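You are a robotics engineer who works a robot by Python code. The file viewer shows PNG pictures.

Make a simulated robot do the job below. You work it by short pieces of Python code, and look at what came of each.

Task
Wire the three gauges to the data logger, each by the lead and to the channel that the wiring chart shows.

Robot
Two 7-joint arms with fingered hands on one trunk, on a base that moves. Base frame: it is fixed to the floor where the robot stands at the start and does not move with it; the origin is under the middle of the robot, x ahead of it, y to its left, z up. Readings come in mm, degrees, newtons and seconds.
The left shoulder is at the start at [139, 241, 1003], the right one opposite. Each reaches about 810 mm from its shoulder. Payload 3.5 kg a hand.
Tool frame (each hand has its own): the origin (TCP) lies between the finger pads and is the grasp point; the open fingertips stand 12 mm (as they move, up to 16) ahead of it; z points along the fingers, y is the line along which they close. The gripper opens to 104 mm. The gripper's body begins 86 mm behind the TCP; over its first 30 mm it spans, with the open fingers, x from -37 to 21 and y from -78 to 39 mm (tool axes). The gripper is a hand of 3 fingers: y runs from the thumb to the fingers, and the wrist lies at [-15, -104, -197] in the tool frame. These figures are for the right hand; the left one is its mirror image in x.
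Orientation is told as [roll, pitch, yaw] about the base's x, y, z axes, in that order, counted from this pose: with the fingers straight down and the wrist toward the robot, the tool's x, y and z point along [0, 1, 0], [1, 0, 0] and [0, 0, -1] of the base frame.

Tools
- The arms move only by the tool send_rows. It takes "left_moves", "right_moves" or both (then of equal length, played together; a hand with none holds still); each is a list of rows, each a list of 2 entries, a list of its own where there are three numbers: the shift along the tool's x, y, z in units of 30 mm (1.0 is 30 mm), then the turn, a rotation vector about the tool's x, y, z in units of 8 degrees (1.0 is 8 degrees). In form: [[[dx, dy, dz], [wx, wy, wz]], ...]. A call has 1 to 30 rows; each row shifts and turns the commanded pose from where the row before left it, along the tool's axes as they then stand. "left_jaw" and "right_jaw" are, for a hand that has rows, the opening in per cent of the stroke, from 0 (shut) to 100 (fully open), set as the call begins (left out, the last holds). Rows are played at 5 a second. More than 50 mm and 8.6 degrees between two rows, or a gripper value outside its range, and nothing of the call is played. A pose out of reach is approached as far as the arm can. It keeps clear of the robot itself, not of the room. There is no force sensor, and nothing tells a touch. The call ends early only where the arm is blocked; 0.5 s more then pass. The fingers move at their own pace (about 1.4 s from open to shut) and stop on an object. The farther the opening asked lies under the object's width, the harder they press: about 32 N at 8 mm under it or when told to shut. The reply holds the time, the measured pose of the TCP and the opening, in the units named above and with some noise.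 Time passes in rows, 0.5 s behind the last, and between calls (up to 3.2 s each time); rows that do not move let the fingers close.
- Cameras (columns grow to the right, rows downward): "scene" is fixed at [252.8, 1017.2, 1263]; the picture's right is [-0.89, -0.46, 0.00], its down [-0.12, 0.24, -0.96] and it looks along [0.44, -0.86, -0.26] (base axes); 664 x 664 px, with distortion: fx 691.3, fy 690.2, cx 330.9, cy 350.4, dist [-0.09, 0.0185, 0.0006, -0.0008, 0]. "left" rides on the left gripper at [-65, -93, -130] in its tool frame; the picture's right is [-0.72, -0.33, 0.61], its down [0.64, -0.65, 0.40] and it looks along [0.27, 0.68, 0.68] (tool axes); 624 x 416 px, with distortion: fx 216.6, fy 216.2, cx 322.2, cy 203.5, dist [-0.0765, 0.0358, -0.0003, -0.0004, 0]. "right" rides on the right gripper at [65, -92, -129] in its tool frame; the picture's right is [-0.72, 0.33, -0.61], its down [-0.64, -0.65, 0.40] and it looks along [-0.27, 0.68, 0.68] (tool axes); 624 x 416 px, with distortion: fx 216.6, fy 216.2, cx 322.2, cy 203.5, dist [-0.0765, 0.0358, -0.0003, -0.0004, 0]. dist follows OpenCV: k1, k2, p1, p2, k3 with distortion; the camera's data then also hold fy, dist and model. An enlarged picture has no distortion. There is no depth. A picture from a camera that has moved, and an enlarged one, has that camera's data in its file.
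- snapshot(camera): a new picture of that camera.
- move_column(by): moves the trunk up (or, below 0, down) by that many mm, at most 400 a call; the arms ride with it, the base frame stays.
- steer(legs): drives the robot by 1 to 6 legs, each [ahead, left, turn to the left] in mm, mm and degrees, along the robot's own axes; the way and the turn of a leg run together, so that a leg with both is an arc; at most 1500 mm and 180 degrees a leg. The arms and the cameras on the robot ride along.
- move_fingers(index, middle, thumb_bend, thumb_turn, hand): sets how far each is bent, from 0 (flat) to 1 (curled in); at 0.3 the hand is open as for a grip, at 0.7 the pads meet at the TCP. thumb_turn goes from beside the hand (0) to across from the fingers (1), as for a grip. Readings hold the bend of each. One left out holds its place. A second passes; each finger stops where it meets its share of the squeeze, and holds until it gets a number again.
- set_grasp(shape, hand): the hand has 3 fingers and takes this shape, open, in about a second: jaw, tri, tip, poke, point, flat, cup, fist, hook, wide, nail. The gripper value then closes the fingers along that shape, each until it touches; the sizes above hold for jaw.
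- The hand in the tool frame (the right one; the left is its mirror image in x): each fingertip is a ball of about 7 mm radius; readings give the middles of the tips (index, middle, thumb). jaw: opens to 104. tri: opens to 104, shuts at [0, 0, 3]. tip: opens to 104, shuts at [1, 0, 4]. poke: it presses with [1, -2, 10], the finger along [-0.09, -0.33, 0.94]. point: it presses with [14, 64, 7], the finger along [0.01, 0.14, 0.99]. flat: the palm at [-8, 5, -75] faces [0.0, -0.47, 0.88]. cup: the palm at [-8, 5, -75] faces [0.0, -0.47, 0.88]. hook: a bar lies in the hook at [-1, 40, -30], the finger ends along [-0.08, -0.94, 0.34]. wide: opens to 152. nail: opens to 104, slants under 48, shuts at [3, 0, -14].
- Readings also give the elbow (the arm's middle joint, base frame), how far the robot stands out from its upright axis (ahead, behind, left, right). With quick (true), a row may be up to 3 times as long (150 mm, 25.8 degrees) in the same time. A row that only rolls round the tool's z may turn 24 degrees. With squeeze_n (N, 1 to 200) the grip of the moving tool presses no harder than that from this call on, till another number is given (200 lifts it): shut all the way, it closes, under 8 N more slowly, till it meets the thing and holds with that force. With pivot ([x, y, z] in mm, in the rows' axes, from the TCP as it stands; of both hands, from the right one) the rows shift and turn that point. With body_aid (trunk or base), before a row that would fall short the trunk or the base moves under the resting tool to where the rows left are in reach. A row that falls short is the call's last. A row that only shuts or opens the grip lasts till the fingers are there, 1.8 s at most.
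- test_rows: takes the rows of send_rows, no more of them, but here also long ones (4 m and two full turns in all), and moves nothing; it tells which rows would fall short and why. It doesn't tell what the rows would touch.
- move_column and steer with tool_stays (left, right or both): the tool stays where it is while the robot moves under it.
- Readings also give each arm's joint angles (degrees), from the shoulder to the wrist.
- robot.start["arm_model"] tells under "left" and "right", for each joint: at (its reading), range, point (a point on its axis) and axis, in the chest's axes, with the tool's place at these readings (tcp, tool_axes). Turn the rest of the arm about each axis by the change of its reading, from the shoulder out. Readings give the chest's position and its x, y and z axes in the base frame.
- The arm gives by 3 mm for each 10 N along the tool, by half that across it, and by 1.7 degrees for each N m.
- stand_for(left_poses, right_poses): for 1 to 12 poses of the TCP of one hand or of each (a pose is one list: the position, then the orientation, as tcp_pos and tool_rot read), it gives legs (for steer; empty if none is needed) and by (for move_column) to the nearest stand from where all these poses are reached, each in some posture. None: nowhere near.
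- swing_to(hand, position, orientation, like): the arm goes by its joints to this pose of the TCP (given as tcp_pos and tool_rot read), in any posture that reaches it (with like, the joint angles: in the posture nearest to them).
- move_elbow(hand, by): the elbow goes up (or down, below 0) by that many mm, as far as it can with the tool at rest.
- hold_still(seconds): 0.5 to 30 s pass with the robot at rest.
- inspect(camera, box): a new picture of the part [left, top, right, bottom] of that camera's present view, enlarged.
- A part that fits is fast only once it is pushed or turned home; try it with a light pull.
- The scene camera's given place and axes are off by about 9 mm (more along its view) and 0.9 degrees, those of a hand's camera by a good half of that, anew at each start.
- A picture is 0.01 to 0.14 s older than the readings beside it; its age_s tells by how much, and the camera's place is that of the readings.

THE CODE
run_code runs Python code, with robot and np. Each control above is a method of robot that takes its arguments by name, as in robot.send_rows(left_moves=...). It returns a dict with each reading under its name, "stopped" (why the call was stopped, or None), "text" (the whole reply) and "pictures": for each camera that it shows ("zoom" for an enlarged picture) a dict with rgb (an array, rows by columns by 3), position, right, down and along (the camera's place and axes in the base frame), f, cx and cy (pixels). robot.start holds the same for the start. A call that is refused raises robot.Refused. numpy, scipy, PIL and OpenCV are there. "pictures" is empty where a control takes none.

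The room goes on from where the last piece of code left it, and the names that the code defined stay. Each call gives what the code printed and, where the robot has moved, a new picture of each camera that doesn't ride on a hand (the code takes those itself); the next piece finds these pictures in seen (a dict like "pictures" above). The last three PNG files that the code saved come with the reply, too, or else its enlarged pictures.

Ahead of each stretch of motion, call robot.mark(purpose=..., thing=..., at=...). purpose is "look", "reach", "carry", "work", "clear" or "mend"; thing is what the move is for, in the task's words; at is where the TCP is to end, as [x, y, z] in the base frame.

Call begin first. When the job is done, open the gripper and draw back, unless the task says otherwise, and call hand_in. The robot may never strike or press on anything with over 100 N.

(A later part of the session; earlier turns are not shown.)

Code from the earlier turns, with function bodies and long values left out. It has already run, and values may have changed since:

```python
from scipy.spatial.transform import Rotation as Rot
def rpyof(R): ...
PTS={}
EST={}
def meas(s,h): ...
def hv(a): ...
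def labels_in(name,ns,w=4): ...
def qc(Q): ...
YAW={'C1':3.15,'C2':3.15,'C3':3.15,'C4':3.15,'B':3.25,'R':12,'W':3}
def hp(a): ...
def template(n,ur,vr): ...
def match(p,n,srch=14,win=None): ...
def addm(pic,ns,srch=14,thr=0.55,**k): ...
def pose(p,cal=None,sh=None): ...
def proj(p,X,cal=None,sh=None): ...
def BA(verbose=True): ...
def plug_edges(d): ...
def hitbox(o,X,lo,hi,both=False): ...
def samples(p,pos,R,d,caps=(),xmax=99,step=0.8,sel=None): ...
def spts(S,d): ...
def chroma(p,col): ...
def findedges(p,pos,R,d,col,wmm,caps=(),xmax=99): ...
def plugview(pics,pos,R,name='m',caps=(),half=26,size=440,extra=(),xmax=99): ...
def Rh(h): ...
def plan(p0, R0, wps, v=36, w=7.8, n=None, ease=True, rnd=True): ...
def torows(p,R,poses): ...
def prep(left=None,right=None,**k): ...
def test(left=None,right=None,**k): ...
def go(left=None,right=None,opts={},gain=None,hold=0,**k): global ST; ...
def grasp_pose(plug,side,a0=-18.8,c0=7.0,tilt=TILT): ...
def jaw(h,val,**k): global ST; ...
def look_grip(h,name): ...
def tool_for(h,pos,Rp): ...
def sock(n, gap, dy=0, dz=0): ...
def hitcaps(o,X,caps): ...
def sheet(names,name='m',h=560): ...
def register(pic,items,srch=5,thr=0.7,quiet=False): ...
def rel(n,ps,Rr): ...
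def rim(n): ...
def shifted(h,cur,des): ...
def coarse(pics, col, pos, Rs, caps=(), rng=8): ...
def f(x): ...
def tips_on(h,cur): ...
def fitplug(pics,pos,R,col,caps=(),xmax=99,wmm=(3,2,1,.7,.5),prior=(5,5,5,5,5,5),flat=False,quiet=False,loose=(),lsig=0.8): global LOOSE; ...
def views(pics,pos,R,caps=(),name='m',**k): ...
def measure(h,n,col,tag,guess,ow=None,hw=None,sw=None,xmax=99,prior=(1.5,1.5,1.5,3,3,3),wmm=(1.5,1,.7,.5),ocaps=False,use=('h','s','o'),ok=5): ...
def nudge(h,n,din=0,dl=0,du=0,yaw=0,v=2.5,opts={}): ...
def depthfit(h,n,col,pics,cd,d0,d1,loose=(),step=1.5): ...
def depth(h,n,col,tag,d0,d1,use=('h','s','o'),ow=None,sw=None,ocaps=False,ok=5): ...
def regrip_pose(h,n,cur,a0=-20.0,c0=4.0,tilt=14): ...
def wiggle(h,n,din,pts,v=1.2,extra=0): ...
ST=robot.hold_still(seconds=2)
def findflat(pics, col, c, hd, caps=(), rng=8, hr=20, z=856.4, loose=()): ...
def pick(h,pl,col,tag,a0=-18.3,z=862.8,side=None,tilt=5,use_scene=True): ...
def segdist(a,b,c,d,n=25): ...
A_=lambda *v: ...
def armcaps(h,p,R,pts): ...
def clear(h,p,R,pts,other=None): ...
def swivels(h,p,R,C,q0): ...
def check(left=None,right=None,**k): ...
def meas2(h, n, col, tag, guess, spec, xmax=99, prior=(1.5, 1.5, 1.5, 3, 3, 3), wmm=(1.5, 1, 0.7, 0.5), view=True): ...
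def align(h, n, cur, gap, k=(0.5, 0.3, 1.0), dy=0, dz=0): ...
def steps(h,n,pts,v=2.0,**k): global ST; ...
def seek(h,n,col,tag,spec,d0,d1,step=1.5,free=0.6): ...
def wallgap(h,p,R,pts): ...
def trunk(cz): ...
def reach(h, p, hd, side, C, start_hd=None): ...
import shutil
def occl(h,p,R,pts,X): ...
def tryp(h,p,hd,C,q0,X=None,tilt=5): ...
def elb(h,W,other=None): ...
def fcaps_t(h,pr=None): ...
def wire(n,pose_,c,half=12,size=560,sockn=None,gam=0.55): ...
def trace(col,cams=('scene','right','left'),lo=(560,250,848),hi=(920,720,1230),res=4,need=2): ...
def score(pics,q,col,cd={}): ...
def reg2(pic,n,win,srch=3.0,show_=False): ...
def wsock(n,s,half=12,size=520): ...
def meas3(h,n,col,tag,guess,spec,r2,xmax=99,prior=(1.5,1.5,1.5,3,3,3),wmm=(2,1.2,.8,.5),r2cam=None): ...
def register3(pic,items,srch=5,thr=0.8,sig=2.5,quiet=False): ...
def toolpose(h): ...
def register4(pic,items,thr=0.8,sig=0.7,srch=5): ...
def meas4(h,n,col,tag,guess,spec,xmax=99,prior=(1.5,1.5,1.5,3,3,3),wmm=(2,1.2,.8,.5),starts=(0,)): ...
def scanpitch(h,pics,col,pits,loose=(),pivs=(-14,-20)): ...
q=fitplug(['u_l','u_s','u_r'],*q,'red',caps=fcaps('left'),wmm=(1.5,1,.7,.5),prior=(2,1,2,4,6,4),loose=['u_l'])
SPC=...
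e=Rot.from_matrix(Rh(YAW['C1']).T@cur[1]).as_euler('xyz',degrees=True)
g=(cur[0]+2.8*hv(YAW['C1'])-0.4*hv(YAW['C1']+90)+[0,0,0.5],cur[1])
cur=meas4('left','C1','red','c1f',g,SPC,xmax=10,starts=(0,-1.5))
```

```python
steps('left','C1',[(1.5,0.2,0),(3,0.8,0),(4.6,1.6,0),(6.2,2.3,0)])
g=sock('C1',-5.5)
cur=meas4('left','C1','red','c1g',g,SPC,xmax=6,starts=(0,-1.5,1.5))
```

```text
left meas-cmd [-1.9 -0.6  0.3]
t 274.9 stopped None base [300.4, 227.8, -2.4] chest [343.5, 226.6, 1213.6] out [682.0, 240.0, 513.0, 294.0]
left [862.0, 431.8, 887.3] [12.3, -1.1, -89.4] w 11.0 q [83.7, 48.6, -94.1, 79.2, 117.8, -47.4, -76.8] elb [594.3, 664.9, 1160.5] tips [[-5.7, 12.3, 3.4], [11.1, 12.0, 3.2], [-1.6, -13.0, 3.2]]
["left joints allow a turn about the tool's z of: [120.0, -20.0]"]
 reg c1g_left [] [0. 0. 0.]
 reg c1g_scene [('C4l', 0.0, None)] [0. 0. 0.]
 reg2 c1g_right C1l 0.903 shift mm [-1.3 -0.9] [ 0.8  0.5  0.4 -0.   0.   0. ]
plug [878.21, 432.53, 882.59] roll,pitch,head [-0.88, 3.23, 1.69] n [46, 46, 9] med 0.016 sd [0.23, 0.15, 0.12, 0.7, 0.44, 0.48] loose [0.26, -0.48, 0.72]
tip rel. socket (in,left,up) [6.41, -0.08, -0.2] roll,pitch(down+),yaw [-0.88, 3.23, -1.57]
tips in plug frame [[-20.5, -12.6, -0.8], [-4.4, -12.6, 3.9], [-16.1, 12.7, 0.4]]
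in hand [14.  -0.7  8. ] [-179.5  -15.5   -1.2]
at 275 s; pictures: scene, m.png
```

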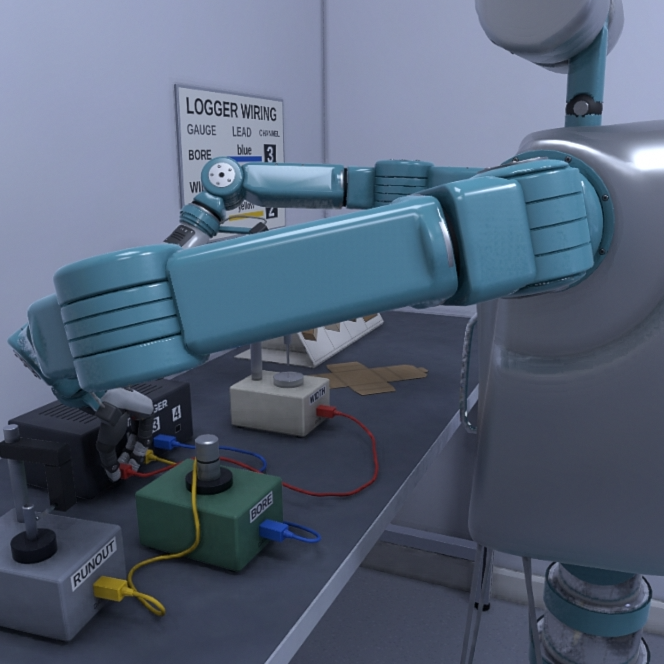

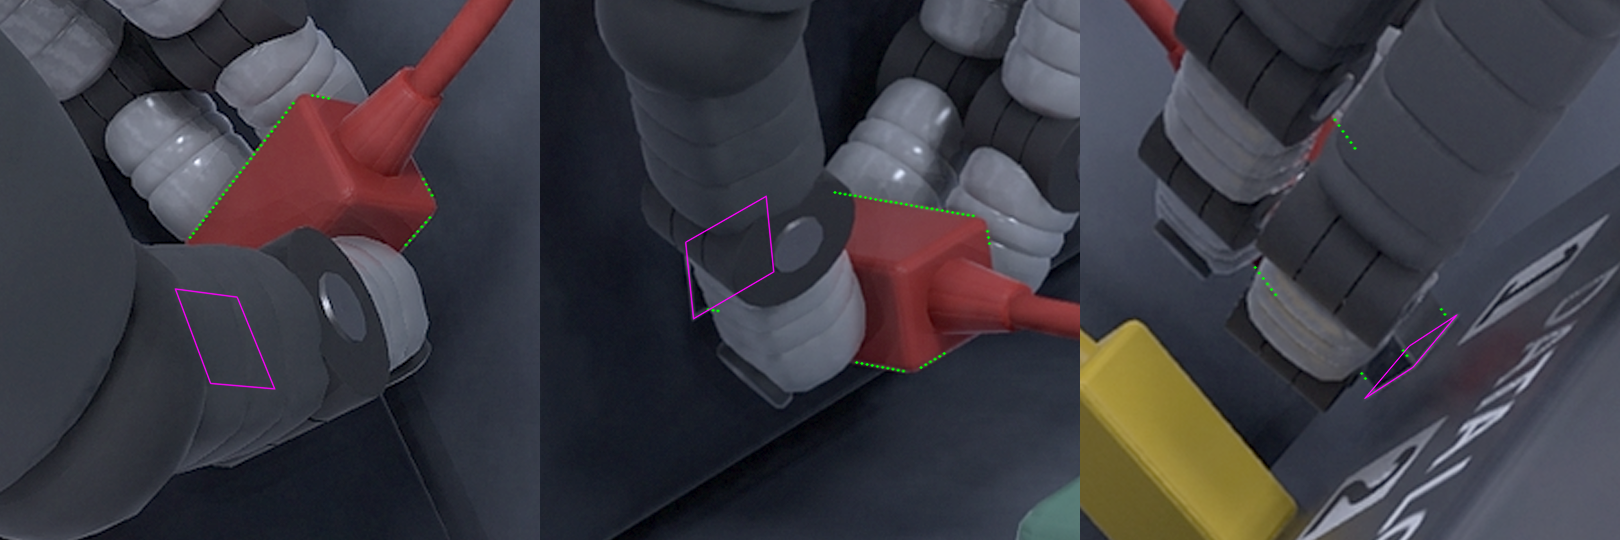

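```python
c_=sock('C1',-6.4)
gp,gR=regrip_pose('left','C1',c_,a0=-22.5,c0=3.2,tilt=13)
print(gp,EST['left'][0],meas(ST,'left')[0])
check(left=[(gp,gR)])
robot.mark(purpose='work',thing='red lead plug into channel 1: shift the grip back',at=list(map(float,gp)))
steps('left','C1',[(-1.2,-1.0,-0.3),(-2.2,-1.9,-0.6)])
p,R=EST['left']
go(left=[(p+(gp-p)*0.02,R,0.07),(gp,gR)],v=3.5,w=2.5,opts=dict(left_jaw=22),ease=False,rnd=False)
cur=meas4('left','C1','red','c1h',c_,SPC,xmax=6,starts=(0,-1.5,1.5))
```

```text
[855.7 431.  885.2] [863.9 432.4 887. ] [862.  431.8 887.3]
{'left': (53, 'cam', 'Bpost', 0), 'both': (175, 'fing', 'fing', 0)}
left err 0.0 marg 52 elbz 1159 j4min 84 [ 84.  50. -95.  84. 112. -44. -70.] elbow [ 589.6  671.3 1159.4]
rows 1 every row is in reach
left 
left meas-cmd [-1.7  0.1  1. ]
t 275.8 stopped None base [300.5, 227.9, -2.4] chest [343.7, 226.8, 1213.6] out [683.0, 240.0, 514.0, 293.0]
left [860.1, 430.5, 887.4] [12.6, -1.0, -89.3] w 10.1 q [83.8, 48.8, -94.2, 79.8, 117.2, -46.9, -76.2] elb [597.5, 663.2, 1156.6] tips [[-6.4, 11.8, 4.1], [11.1, 12.0, 3.2], [0.1, -14.7, 2.9]]
["left joints allow a turn about the tool's z of: [120.0, -20.0]"]
left meas-cmd [-0.2  1.2  0.6] [0.1 0.  0.2]
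t 277.8 stopped None base [300.4, 227.9, -2.4] chest [343.8, 226.9, 1213.6] out [683.0, 240.0, 521.0, 293.0]
left [855.5, 432.2, 885.8] [13.0, 0.1, -86.9] w 21.1 q [84.8, 50.4, -96.1, 83.9, 113.4, -43.9, -70.4] elb [590.5, 673.9, 1163.9] tips [[-5.6, 17.9, 4.0], [11.5, 19.0, 3.9], [0.2, -18.6, 3.2]]
["left joints allow a turn about the tool's z of: [130.0, -20.0]"]
 reg c1h_left [] [0. 0. 0.]
 reg c1h_scene [('C4l', 0.0, None)] [0. 0. 0.]
 reg2 c1h_right C1l 0.891 shift mm [-1.2 -0.9] [ 0.8  0.5  0.4 -0.   0.   0. ]
plug [878.37, 431.58, 882.66] roll,pitch,head [-1.07, 2.57, 6.34] n [52, 45, 50] med 0.019 sd [0.05, 0.1, 0.09, 0.64, 0.3, 0.33] loose [-0.07, -0.1, -0.76]
tip rel. socket (in,left,up) [6.51, 0.02, 0.03] roll,pitch(down+),yaw [-1.07, 2.57, 3.08]
tips in plug frame [[-28.0, -14.8, -4.1], [-11.6, -16.9, 0.6], [-20.5, 21.3, -0.9]]
in hand [21.5  1.5  7.7] [179.6 -15.6  -3.4]
at 278 s; pictures: scene, m.png
```

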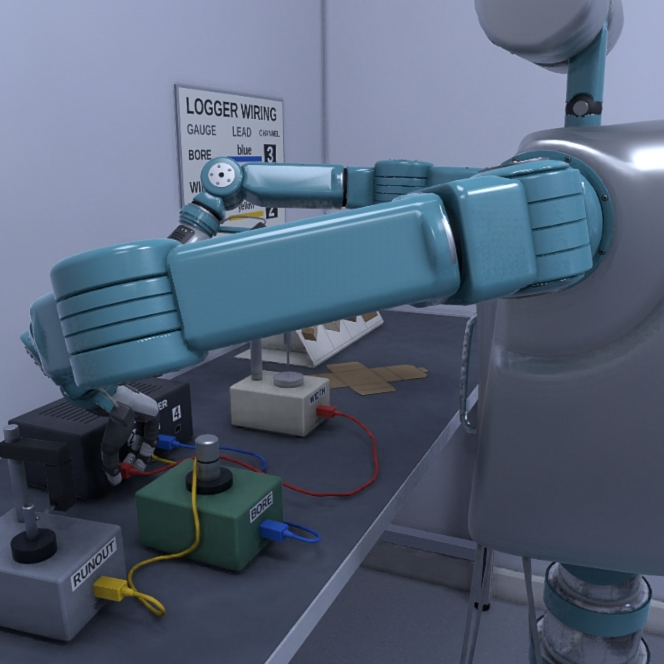

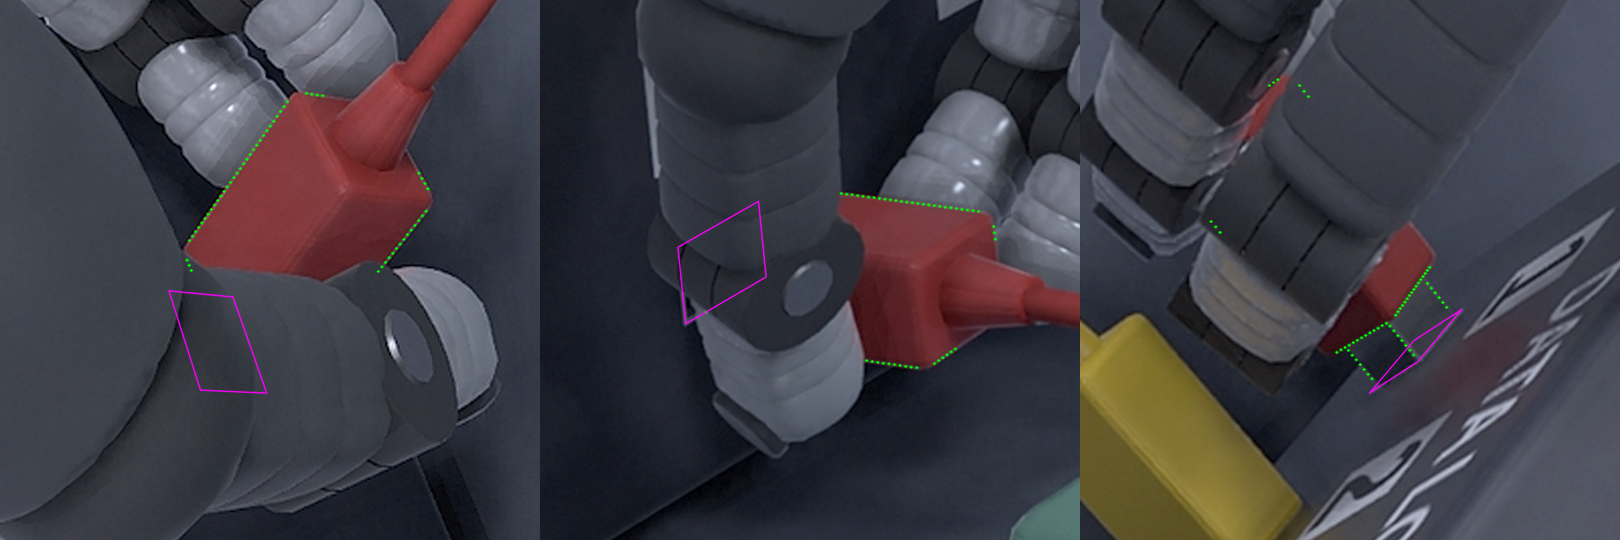

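```python
robot.mark(purpose='work',thing='red lead plug into channel 1: press home',at=[866,432,886])
steps('left','C1',[(0,-0.8,0),(0,-1.5,0),(0,-1.5,0),(0,-1.5,0)],left_jaw=7)
steps('left','C1',[(2,0.5,0),(4,1.2,0),(6,1.9,0),(8,2.4,0),(10,2.4,0),(11.5,1.8,0)])
cur=meas4('left','C1','red','c1i',sock('C1',-11.5),SPC,xmax=0.5,starts=(0,-2.5,1.5))
```

```text
left meas-cmd [-0.8  0.5 -0.6]
t 279.4 stopped None base [300.4, 227.9, -2.4] chest [343.8, 226.8, 1213.6] out [683.0, 240.0, 520.0, 293.0]
left [855.0, 430.0, 884.6] [12.9, 0.0, -87.0] w 12.4 q [84.7, 50.1, -96.1, 83.8, 113.3, -43.8, -70.2] elb [592.2, 672.7, 1162.0] tips [[-4.4, 13.5, 2.9], [10.1, 13.3, 3.1], [-0.4, -11.5, 2.0]]
["left joints allow a turn about the tool's z of: [130.0, -20.0]"]
left meas-cmd [-7.6 -2.1 -0.8]
t 280.9 stopped None base [300.4, 227.9, -2.4] chest [342.1, 227.0, 1214.0] out [682.0, 240.0, 514.0, 294.0]
left [859.6, 429.8, 884.4] [12.4, 0.1, -87.3] w 13.5 q [84.1, 48.8, -95.2, 81.0, 114.6, -45.5, -72.0] elb [594.2, 664.9, 1158.8] tips [[-4.9, 14.1, 3.5], [10.4, 12.8, 3.4], [-2.0, -11.6, 1.8]]
["left joints allow a turn about the tool's z of: [120.0, -20.0]"]
 reg c1i_left [] [0. 0. 0.]
 reg c1i_scene [('C4l', 0.0, None)] [0. 0. 0.]
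 reg2 c1i_right C1l 0.887 shift mm [-1.6 -1.1] [ 1.1  0.6  0.5 -0.   0.1  0. ]
plug [881.73, 430.98, 881.99] roll,pitch,head [-0.93, 2.3, 8.17] n [33, 38, 0] med 0.023 sd [0.74, 0.87, 0.49, 0.96, 0.61, 0.73] loose [0.9, 0.05, 0.29]
tip rel. socket (in,left,up) [9.8, -0.35, -0.58] roll,pitch(down+),yaw [-0.93, 2.3, 4.91]
tips in plug frame [[-24.2, -11.2, -2.7], [-9.3, -11.4, 1.2], [-19.4, 14.1, 0.2]]
in hand [18.   0.6  6.9] [-179.8  -14.6   -5.6]
at 281 s; pictures: scene, m.png
```

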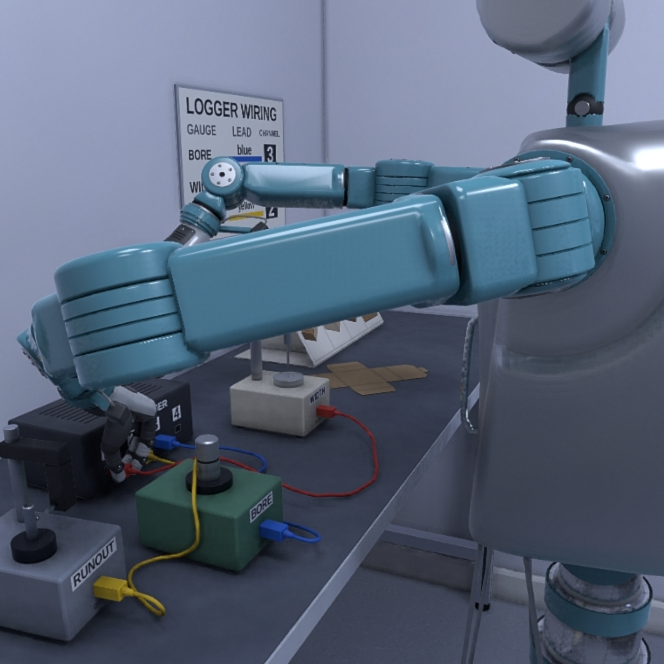

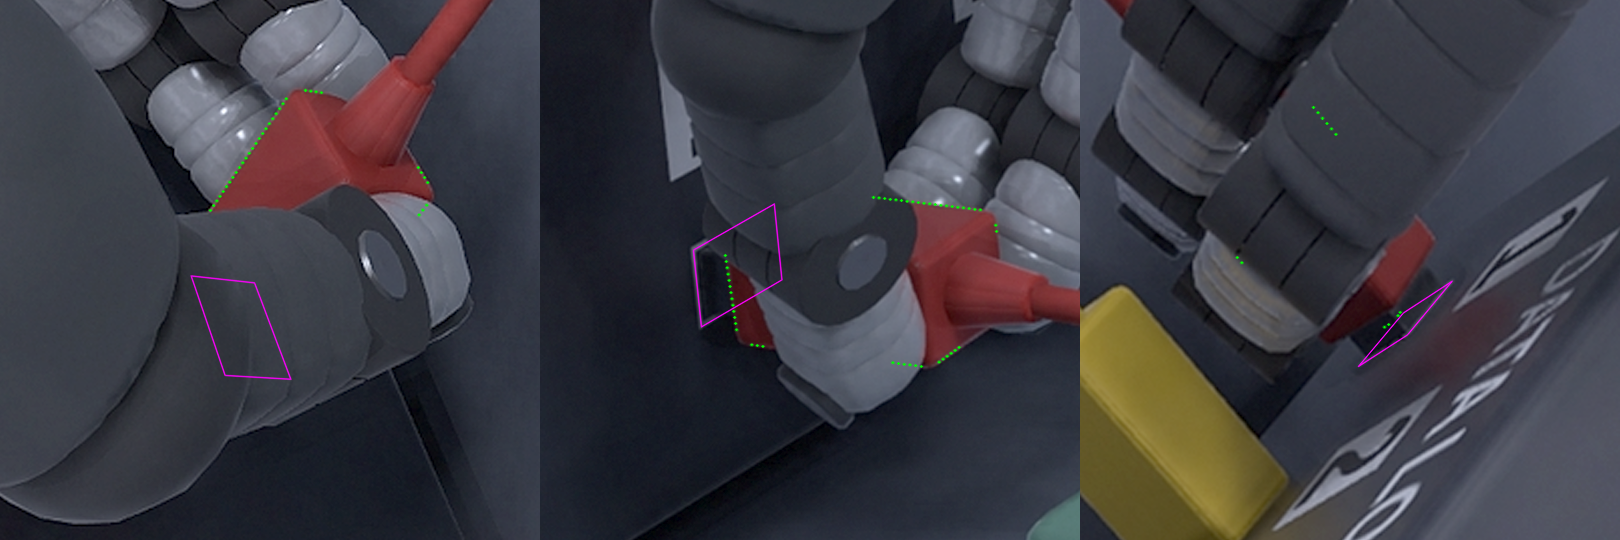

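```python
cur=meas4('left','C1','red','c1j',sock('C1',-8.5),SPC,xmax=3.5,starts=(0,-1,1))
```

```text
reg c1j_left [] [0. 0. 0.]
 reg c1j_scene [('C4l', 0.0, None)] [0. 0. 0.]
 reg2 c1j_right C1l 0.881 shift mm [-1.6 -1.1] [ 1.1  0.6  0.5 -0.   0.1  0. ]
plug [880.82, 431.79, 882.45] roll,pitch,head [-0.65, 2.4, 8.22] n [33, 40, 5] med 0.025 sd [0.24, 0.2, 0.1, 0.88, 0.52, 0.75] loose [1.34, -0.23, 0.39]
tip rel. socket (in,left,up) [8.93, 0.52, -0.15] roll,pitch(down+),yaw [-0.65, 2.4, 4.97]
tips in plug frame [[-23.4, -12.1, -3.2], [-8.5, -12.3, 0.9], [-18.5, 13.2, -0.3]]
in hand [17.2 -0.2  6.3] [-179.5  -14.8   -5.7]
at 281 s; pictures: m.png
```

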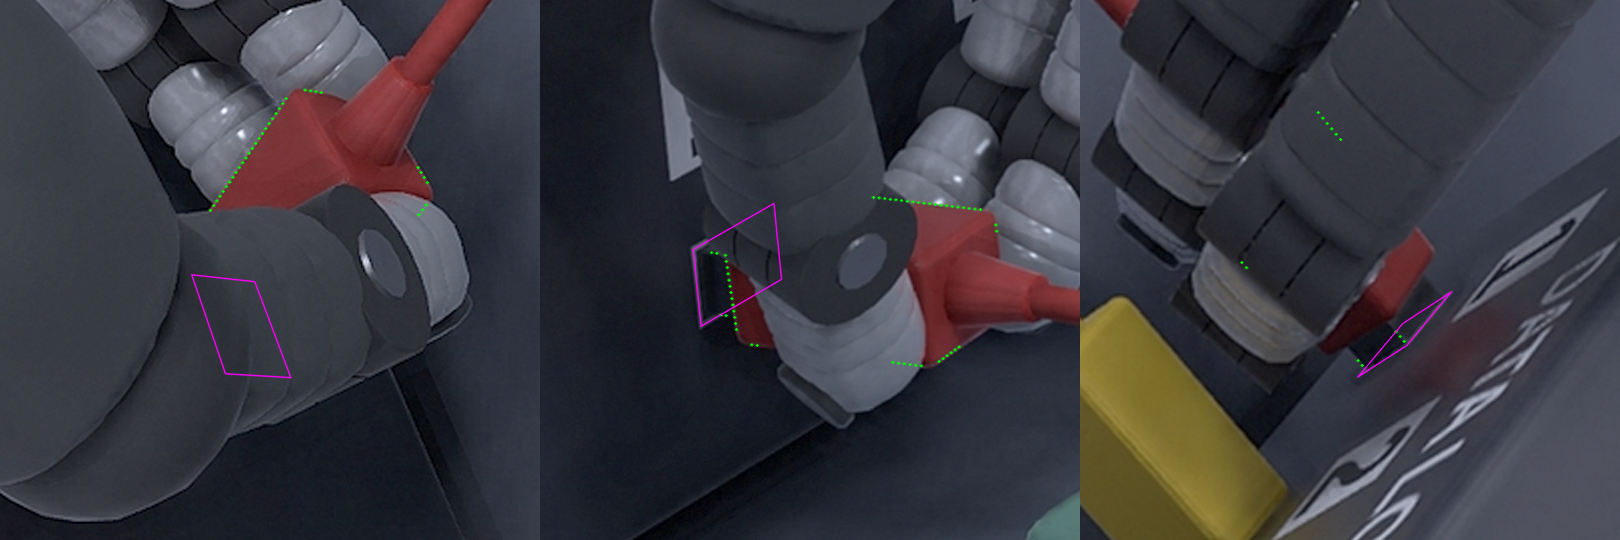

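```python
steps('left','C1',[(0,1.5,-0.2),(0.3,3.0,-0.5),(1.5,3.5,-0.5),(3,3.2,-0.3),(3.5,2.5,-0.2)])
cur=meas4('left','C1','red','c1k',sock('C1',-12),SPC,xmax=0.5,starts=(0,-3,-1.5,1))
```

```text
left meas-cmd [-6.  -1.8 -1. ]
t 282.3 stopped None base [300.5, 227.9, -2.4] chest [341.4, 226.2, 1213.4] out [682.0, 240.0, 512.0, 293.0]
left [864.5, 432.8, 884.0] [12.4, -0.1, -87.1] w 13.4 q [83.8, 48.3, -94.6, 79.5, 115.1, -46.0, -73.1] elb [595.8, 663.4, 1158.9] tips [[-8.9, 12.7, 3.8], [10.0, 14.2, 3.0], [-2.6, -11.5, 2.3]]
["left joints allow a turn about the tool's z of: [120.0, -20.0]"]
 reg c1k_left [] [0. 0. 0.]
 reg c1k_scene [('C4l', 0.0, None)] [0. 0. 0.]
 reg2 c1k_right C1l 0.932 shift mm [-1.5 -1.2] [ 1.   0.7  0.5 -0.   0.1  0. ]
plug [886.4, 431.87, 881.62] roll,pitch,head [0.41, 1.26, 2.93] n [36, 37, 2] med 0.018 sd [0.25, 0.28, 0.24, 0.87, 0.58, 0.61] loose [0.08, 0.27, 0.12]
tip rel. socket (in,left,up) [14.57, -0.93, -0.71] roll,pitch(down+),yaw [0.41, 1.26, -0.32]
tips in plug frame [[-27.1, -10.0, -3.1], [-8.9, -11.4, 2.1], [-21.3, 14.2, -0.4]]
in hand [18.2  2.7  7.1] [-179.5  -13.7   -0. ]
at 282 s; pictures: scene, m.png
```

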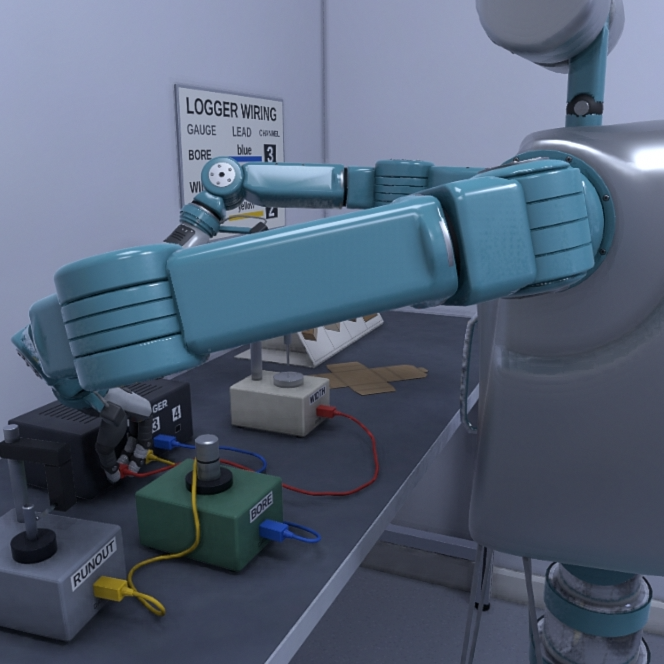

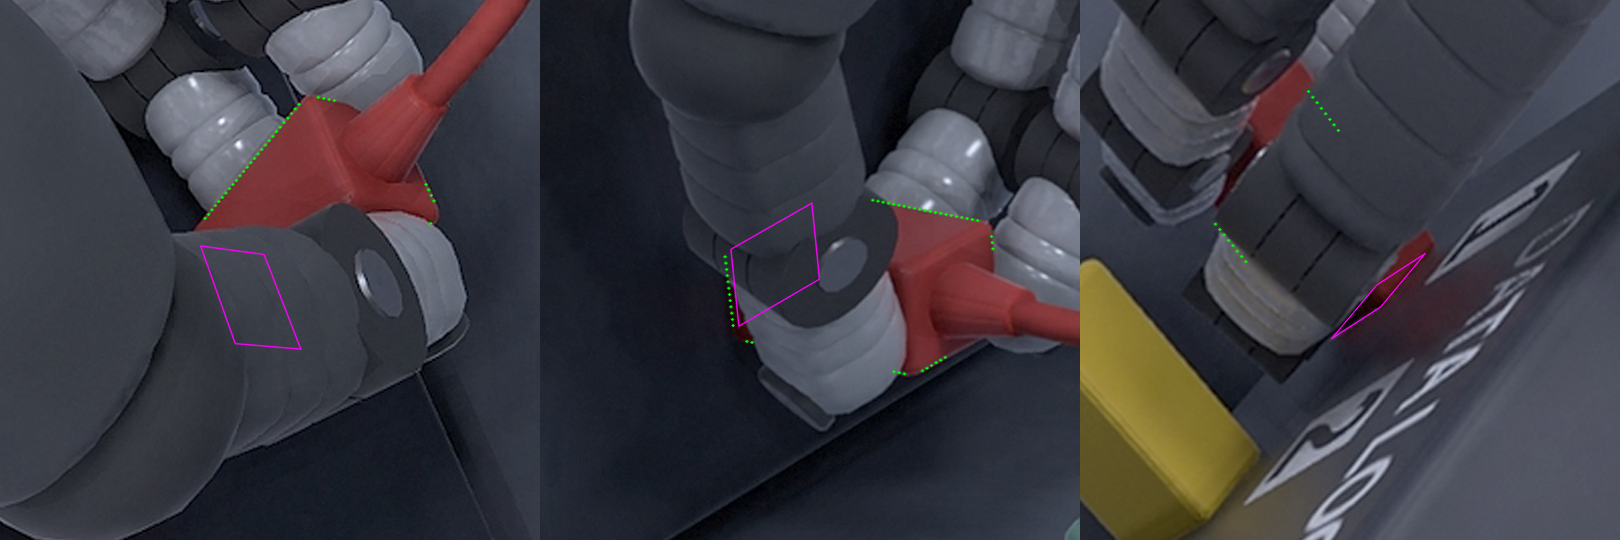

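```python
robot.mark(purpose='work',thing='red lead plug in channel 1: light pull',at=[861,432,885])
steps('left','C1',[(-2,-0.5,0.1),(-4.5,-1.2,0.3),(-7,-1.8,0.4),(-8.5,-2.1,0.5)])
cur=meas4('left','C1','red','c1l',sock('C1',-13),SPC,xmax=0.5,starts=(0,-3,-1.5))
```

```text
left meas-cmd [ 0.4  0.2 -2. ]
t 283.4 stopped None base [300.5, 227.9, -2.4] chest [345.0, 225.7, 1213.3] out [683.0, 240.0, 516.0, 293.0]
left [862.6, 432.2, 883.5] [13.0, 0.1, -86.8] w 13.5 q [84.0, 49.3, -94.9, 81.6, 113.7, -44.7, -71.5] elb [592.4, 667.6, 1159.0] tips [[-6.9, 13.3, 3.1], [10.0, 14.2, 3.0], [0.0, -12.4, 2.0]]
["left joints allow a turn about the tool's z of: [130.0, -20.0]"]
 reg c1l_left [] [0. 0. 0.]
 reg c1l_scene [('C4l', 0.0, None)] [0. 0. 0.]
 reg2 c1l_right C1l 0.92 shift mm [-0.9 -2.4] [ 0.6  1.5  0.7 -0.1  0.  -0. ]
plug [884.59, 433.3, 882.64] roll,pitch,head [0.07, 2.04, 3.1] n [36, 38, 19] med 0.015 sd [0.08, 0.17, 0.18, 0.82, 0.5, 0.52] loose [0.01, -1.2, 0.46]
tip rel. socket (in,left,up) [12.84, 0.65, 0.13] roll,pitch(down+),yaw [0.07, 2.04, -0.16]
tips in plug frame [[-28.1, -13.0, -3.5], [-11.8, -13.9, 1.0], [-21.8, 12.7, -0.6]]
in hand [21.2  0.3  7.1] [180.  -15.    0.1]
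at 283 s; pictures: scene, m.png
```

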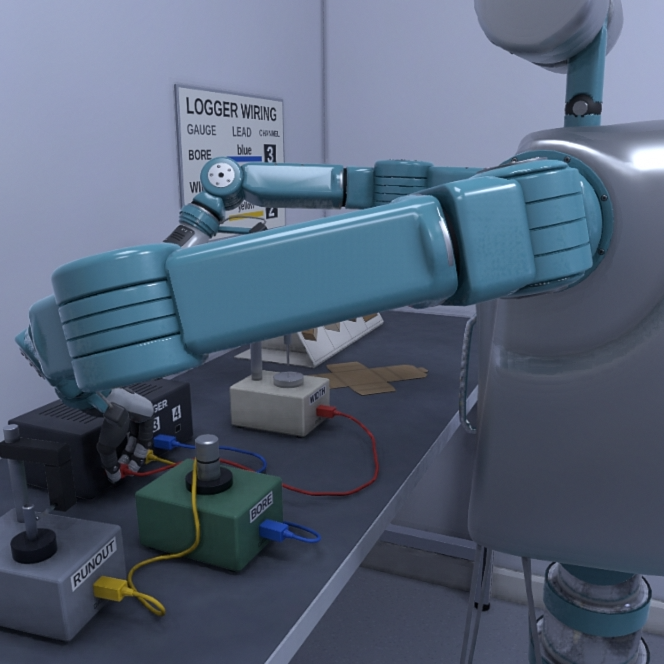

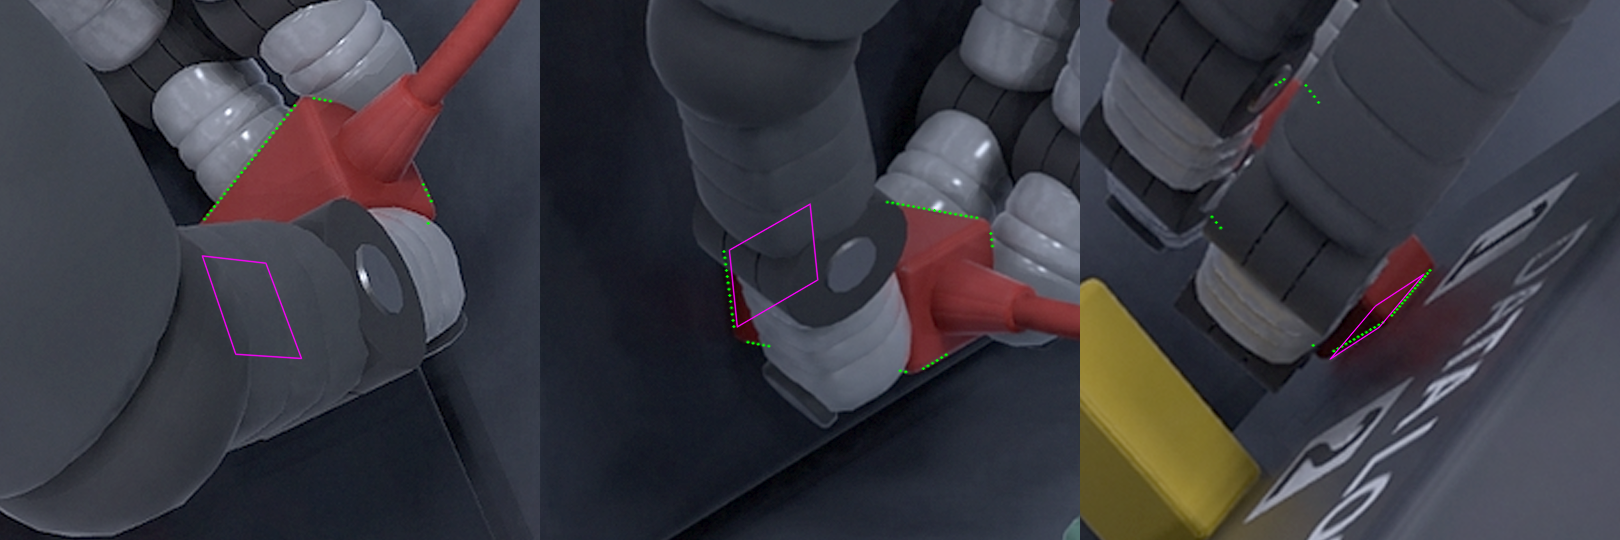

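```python
p,R=EST['left']; pr,Rr=EST['right']
print(p,pr)
L1=p-R[:,2]*20+[0,0,0]; print(R[:,2])
Lw=[(p+[0.3,0,0.1],R,0.05),(p+[-1.5,0,25],R),(p+[-15,0,75],R),(p+[-70,-5,170],R)]
check(left=Lw,v=20,ease=True)
print(ST['text'])
```

```text
[862.2 432.  885.5] [ 961.3  212.8 1032.3]
[ 0.2  0.  -1. ]
{'left': (49, 'fore', 'Rframe', 5), 'both': (162, 'fing', 'fing', 9)}
left err 0.0 marg 37 elbz 1143 j4min 82 [ 89.  62. -72. 107. 105. -65. -46.] elbow [ 550.7  711.1 1196.5]
rows 18 every row is in reach
left 
time: 283.4
left_tcp_pos: [862.6, 432.2, 883.5]
left_tool_rot: [13.0, 0.1, -86.8]
left_gripper_width: 13.5
left_shape: jaw
left_bend: [0.66, 0.65, 0.65, 1.0]
left_fingertips: [[-6.9, 13.3, 3.1], [10.0, 14.2, 3.0], [0.0, -12.4, 2.0]]
left_joint angles: [84.0, 49.3, -94.9, 81.6, 113.7, -44.7, -71.5]
left_elbow: [592.4, 667.6, 1159.0]
right_tcp_pos: [961.4, 212.9, 1032.9]
right_tool_rot: [-16.0, 0.0, 86.0]
right_gripper_width: 30.1
right_shape: jaw
right_bend: [0.6, 0.6, 0.58, 1.0]
right_fingertips: [[6.6, 21.5, 2.9], [-11.3, 21.3, 3.3], [0.7, -21.7, 2.5]]
right_joint angles: [98.1, 0.0, -87.9, 31.1, 114.9, -61.0, -68.9]
right_elbow: [659.0, 3.2, 1215.7]
left joints allow a turn about the tool's z of: [130.0, -20.0]
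trunk travel left (down, up): [-307.0, 447.0]
robot x, y, heading: [300.5, 227.9, -2.4]
stands out: [683.0, 240.0, 516.0, 293.0]
chest position: [345.0, 225.7, 1213.3]
chest axes: [[0.9918, -0.0389, -0.1221], [0.0392, 0.9992, -0.0002], [0.122, -0.0046, 0.9925]]
at 283 s; pictures: scene
```

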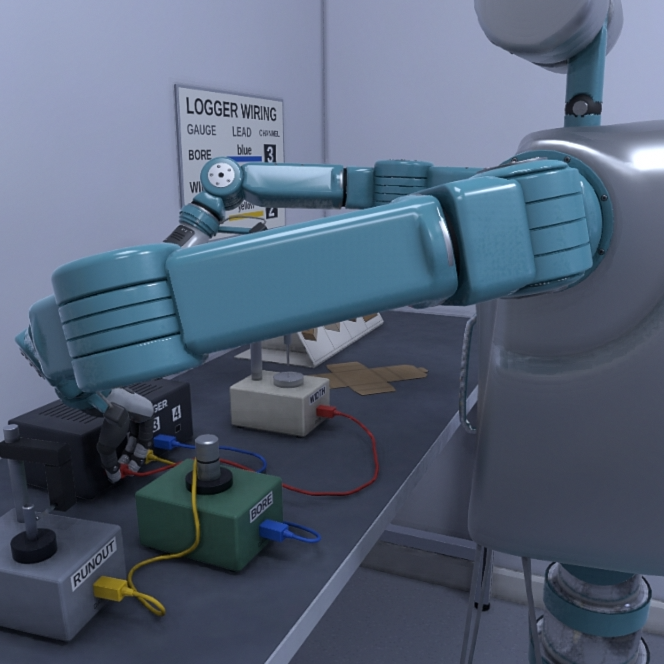

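```python
p,R=EST['left']
Lw=[(p+[0.2,0,0.1],R,0.07),(p+[-1.5,0,25],R),(p+[-15,0,80],R),(p+[-100,-10,215],R)]
ok=check(left=Lw,v=24,ease=True)
robot.mark(purpose='clear',thing='red lead plug in channel 1',at=list(map(float,Lw[-1][0])))
if ok:
    steps('left','C1',[(0.3,0,0),(0.5,0,0)],left_jaw=25)
    go(left=Lw[1:],v=24,ease=True)
    c1=meas4(None,'C1','red','f1',sock('C1',-13),[('scene',6,(5,0,5),[('C4l',((-11,11),(10,30)))]),('right',6,(12,-10,3),('C1l',((-11,11),(9,30))))],xmax=0.5,starts=(0,-2))
```

```text
{'left': (52, 'fore', 'Rpost', 0), 'both': (162, 'fing', 'fing', 5)}
left err 0.0 marg 31 elbz 1151 j4min 82 [ 97.  64. -73. 113. 109. -68. -40.] elbow [ 540.2  718.6 1218.8]
rows 15 every row is in reach
left 
left meas-cmd [-2.9 -0.7  0.4]
t 284.7 stopped None base [300.4, 227.9, -2.4] chest [344.5, 225.4, 1213.3] out [683.0, 240.0, 516.0, 293.0]
left [859.8, 431.4, 885.9] [12.9, 0.1, -87.0] w 27.4 q [84.1, 49.3, -94.8, 81.7, 113.8, -45.0, -71.5] elb [592.7, 667.4, 1162.0] tips [[-6.0, 20.3, 3.9], [9.9, 19.8, 3.9], [0.2, -21.1, 2.7]]
["left joints allow a turn about the tool's z of: [130.0, -20.0]"]
left meas-cmd [ 0.7  0.6 -0.6] [-0.  -0.1  0.1]
t 287.6 stopped None base [300.4, 227.9, -2.4] chest [343.6, 226.2, 1211.5] out [683.0, 240.0, 566.0, 294.0]
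left [762.9, 422.6, 1099.9] [12.9, 0.0, -86.9] w 27.6 q [112.3, 64.7, -91.8, 113.0, 114.3, -61.9, -42.5] elb [532.5, 720.4, 1247.9] tips [[-6.0, 20.3, 3.9], [9.9, 19.8, 3.9], [0.2, -21.1, 2.7]]
["left joints allow a turn about the tool's z of: [160.0, -200.0]"]
 reg f1_scene [('C4l', 0.0, None)] [0. 0. 0.]
 reg2 f1_right C1l 0.973 shift mm [-2. -2.] [ 1.3  1.2  0.8 -0.1  0.1  0. ]
plug [884.78, 432.75, 882.45] roll,pitch,head [0.26, 1.79, 3.75] n [100, 98] med 0.062 sd [0.05, 0.08, 0.06, 0.52, 0.22, 0.31] loose []
tip rel. socket (in,left,up) [13.0, 0.23, -0.01] roll,pitch(down+),yaw [0.26, 1.79, 0.5]
at 288 s; pictures: scene, m.png
```

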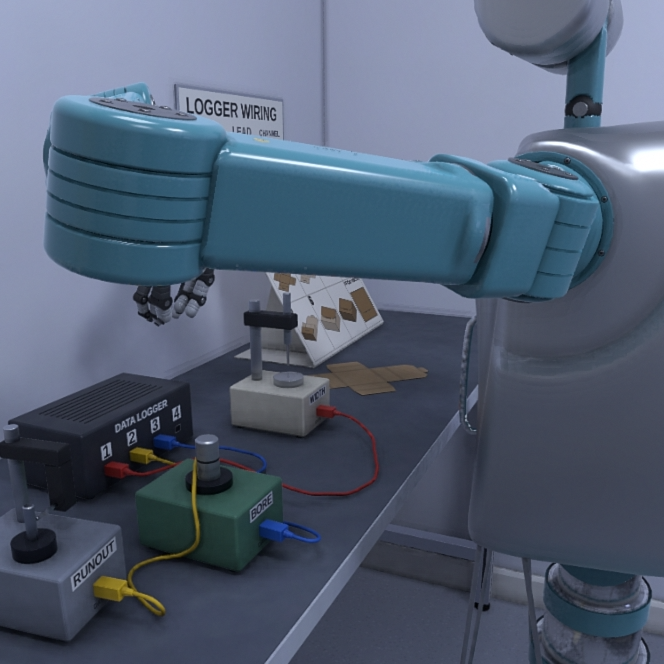

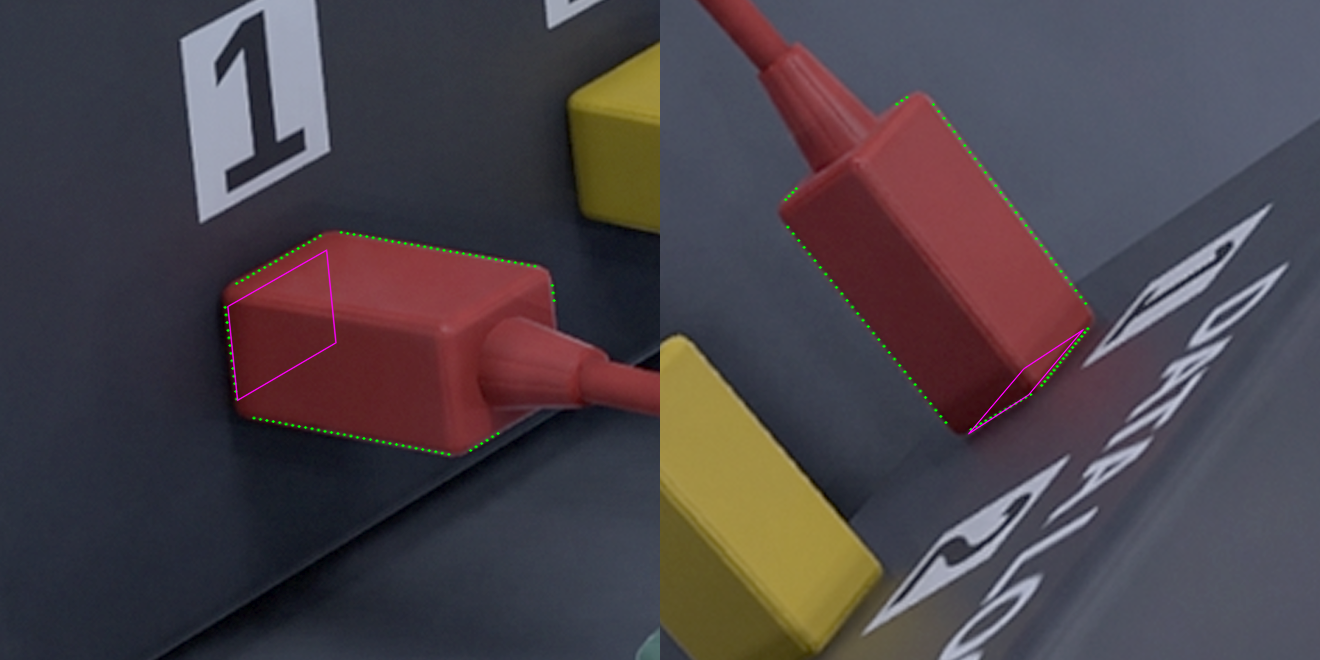

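```python
from PIL import Image
for n,col,lab in (('C2','yellow','C2l'),('C3','blue','C3l')):
    try:
        meas4(None,n,col,'f'+n,sock(n,-13),[('scene',6,(5,0,5),[('C4l',((-11,11),(10,30)))]),('right',6,(12,-10,3),(lab,((-11,11),(9,30))))],xmax=0.5,starts=(0,-2))
    except Exception as e: print(n,e)
ims=[]
def crop(cam,P,k):
    s=robot.snapshot(camera=cam)['pictures'][cam]
    d=np.array(P,float)-np.array(s['position']); z=d@np.array(s['along'])
    x=d@np.array(s['right'])/z; y=d@np.array(s['down'])/z
    k1,k2=(-0.09,0.0185) if cam=='scene' else (-0.0765,0.0358)
    r2=x*x+y*y; f=1+k1*r2+k2*r2*r2
    u=s['cx']+s['f']*x*f; v=s['cy']+s['f']*y*f
    H,W=s['rgb'].shape[:2]; w=W/k/2; h=H/k/2
    u=min(max(u,w),W-w); v=min(max(v,h),H-h)
    return robot.inspect(camera=cam,box=[u-w,v-h,u+w,v+h])['pictures']['zoom']['rgb']
a=[crop('scene',PTS[n]-12*hv(YAW[n]),6) for n in ('R','B','W','C2')]
Image.fromarray(np.vstack([np.hstack(a[:2]),np.hstack(a[2:])])).save('fin1.png')
b=[robot.snapshot(camera=c)['pictures'][c]['rgb'] for c in('left','right')]
Image.fromarray(np.hstack(b)).resize((1872,624)).save('fin2.png')
```

```text
 reg fC2_scene [('C4l', 0.99, [-0.2, 0.1])] [0. 0. 0.]
 reg2 fC2_right C2l 0.976 shift mm [-2.1 -1.9] [ 1.4  1.2  0.8 -0.1  0.1  0. ]
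plug [887.68, 382.78, 882.31] roll,pitch,head [-2.02, 0.56, 3.1] n [100, 97] med 0.035 sd [0.04, 0.08, 0.06, 0.52, 0.21, 0.28] loose []
tip rel. socket (in,left,up) [13.06, 0.01, 0.11] roll,pitch(down+),yaw [-2.02, 0.56, -0.16]
 reg fC3_scene [('C4l', 0.99, [-0.17, 0.04])] [ 0. -0.  0.]
 reg2 fC3_right C3l 0.951 shift mm [-2.1 -1.6] [ 1.4  1.1  0.8 -0.1  0.1 -0. ]
plug [890.45, 332.6, 882.26] roll,pitch,head [-1.82, -0.02, 4.86] n [99, 97] med 0.037 sd [0.04, 0.07, 0.06, 0.52, 0.22, 0.27] loose []
tip rel. socket (in,left,up) [12.97, 0.17, 0.19] roll,pitch(down+),yaw [-1.82, -0.02, 1.61]
at 288 s; pictures: m.png, fin1.png, fin2.png
```

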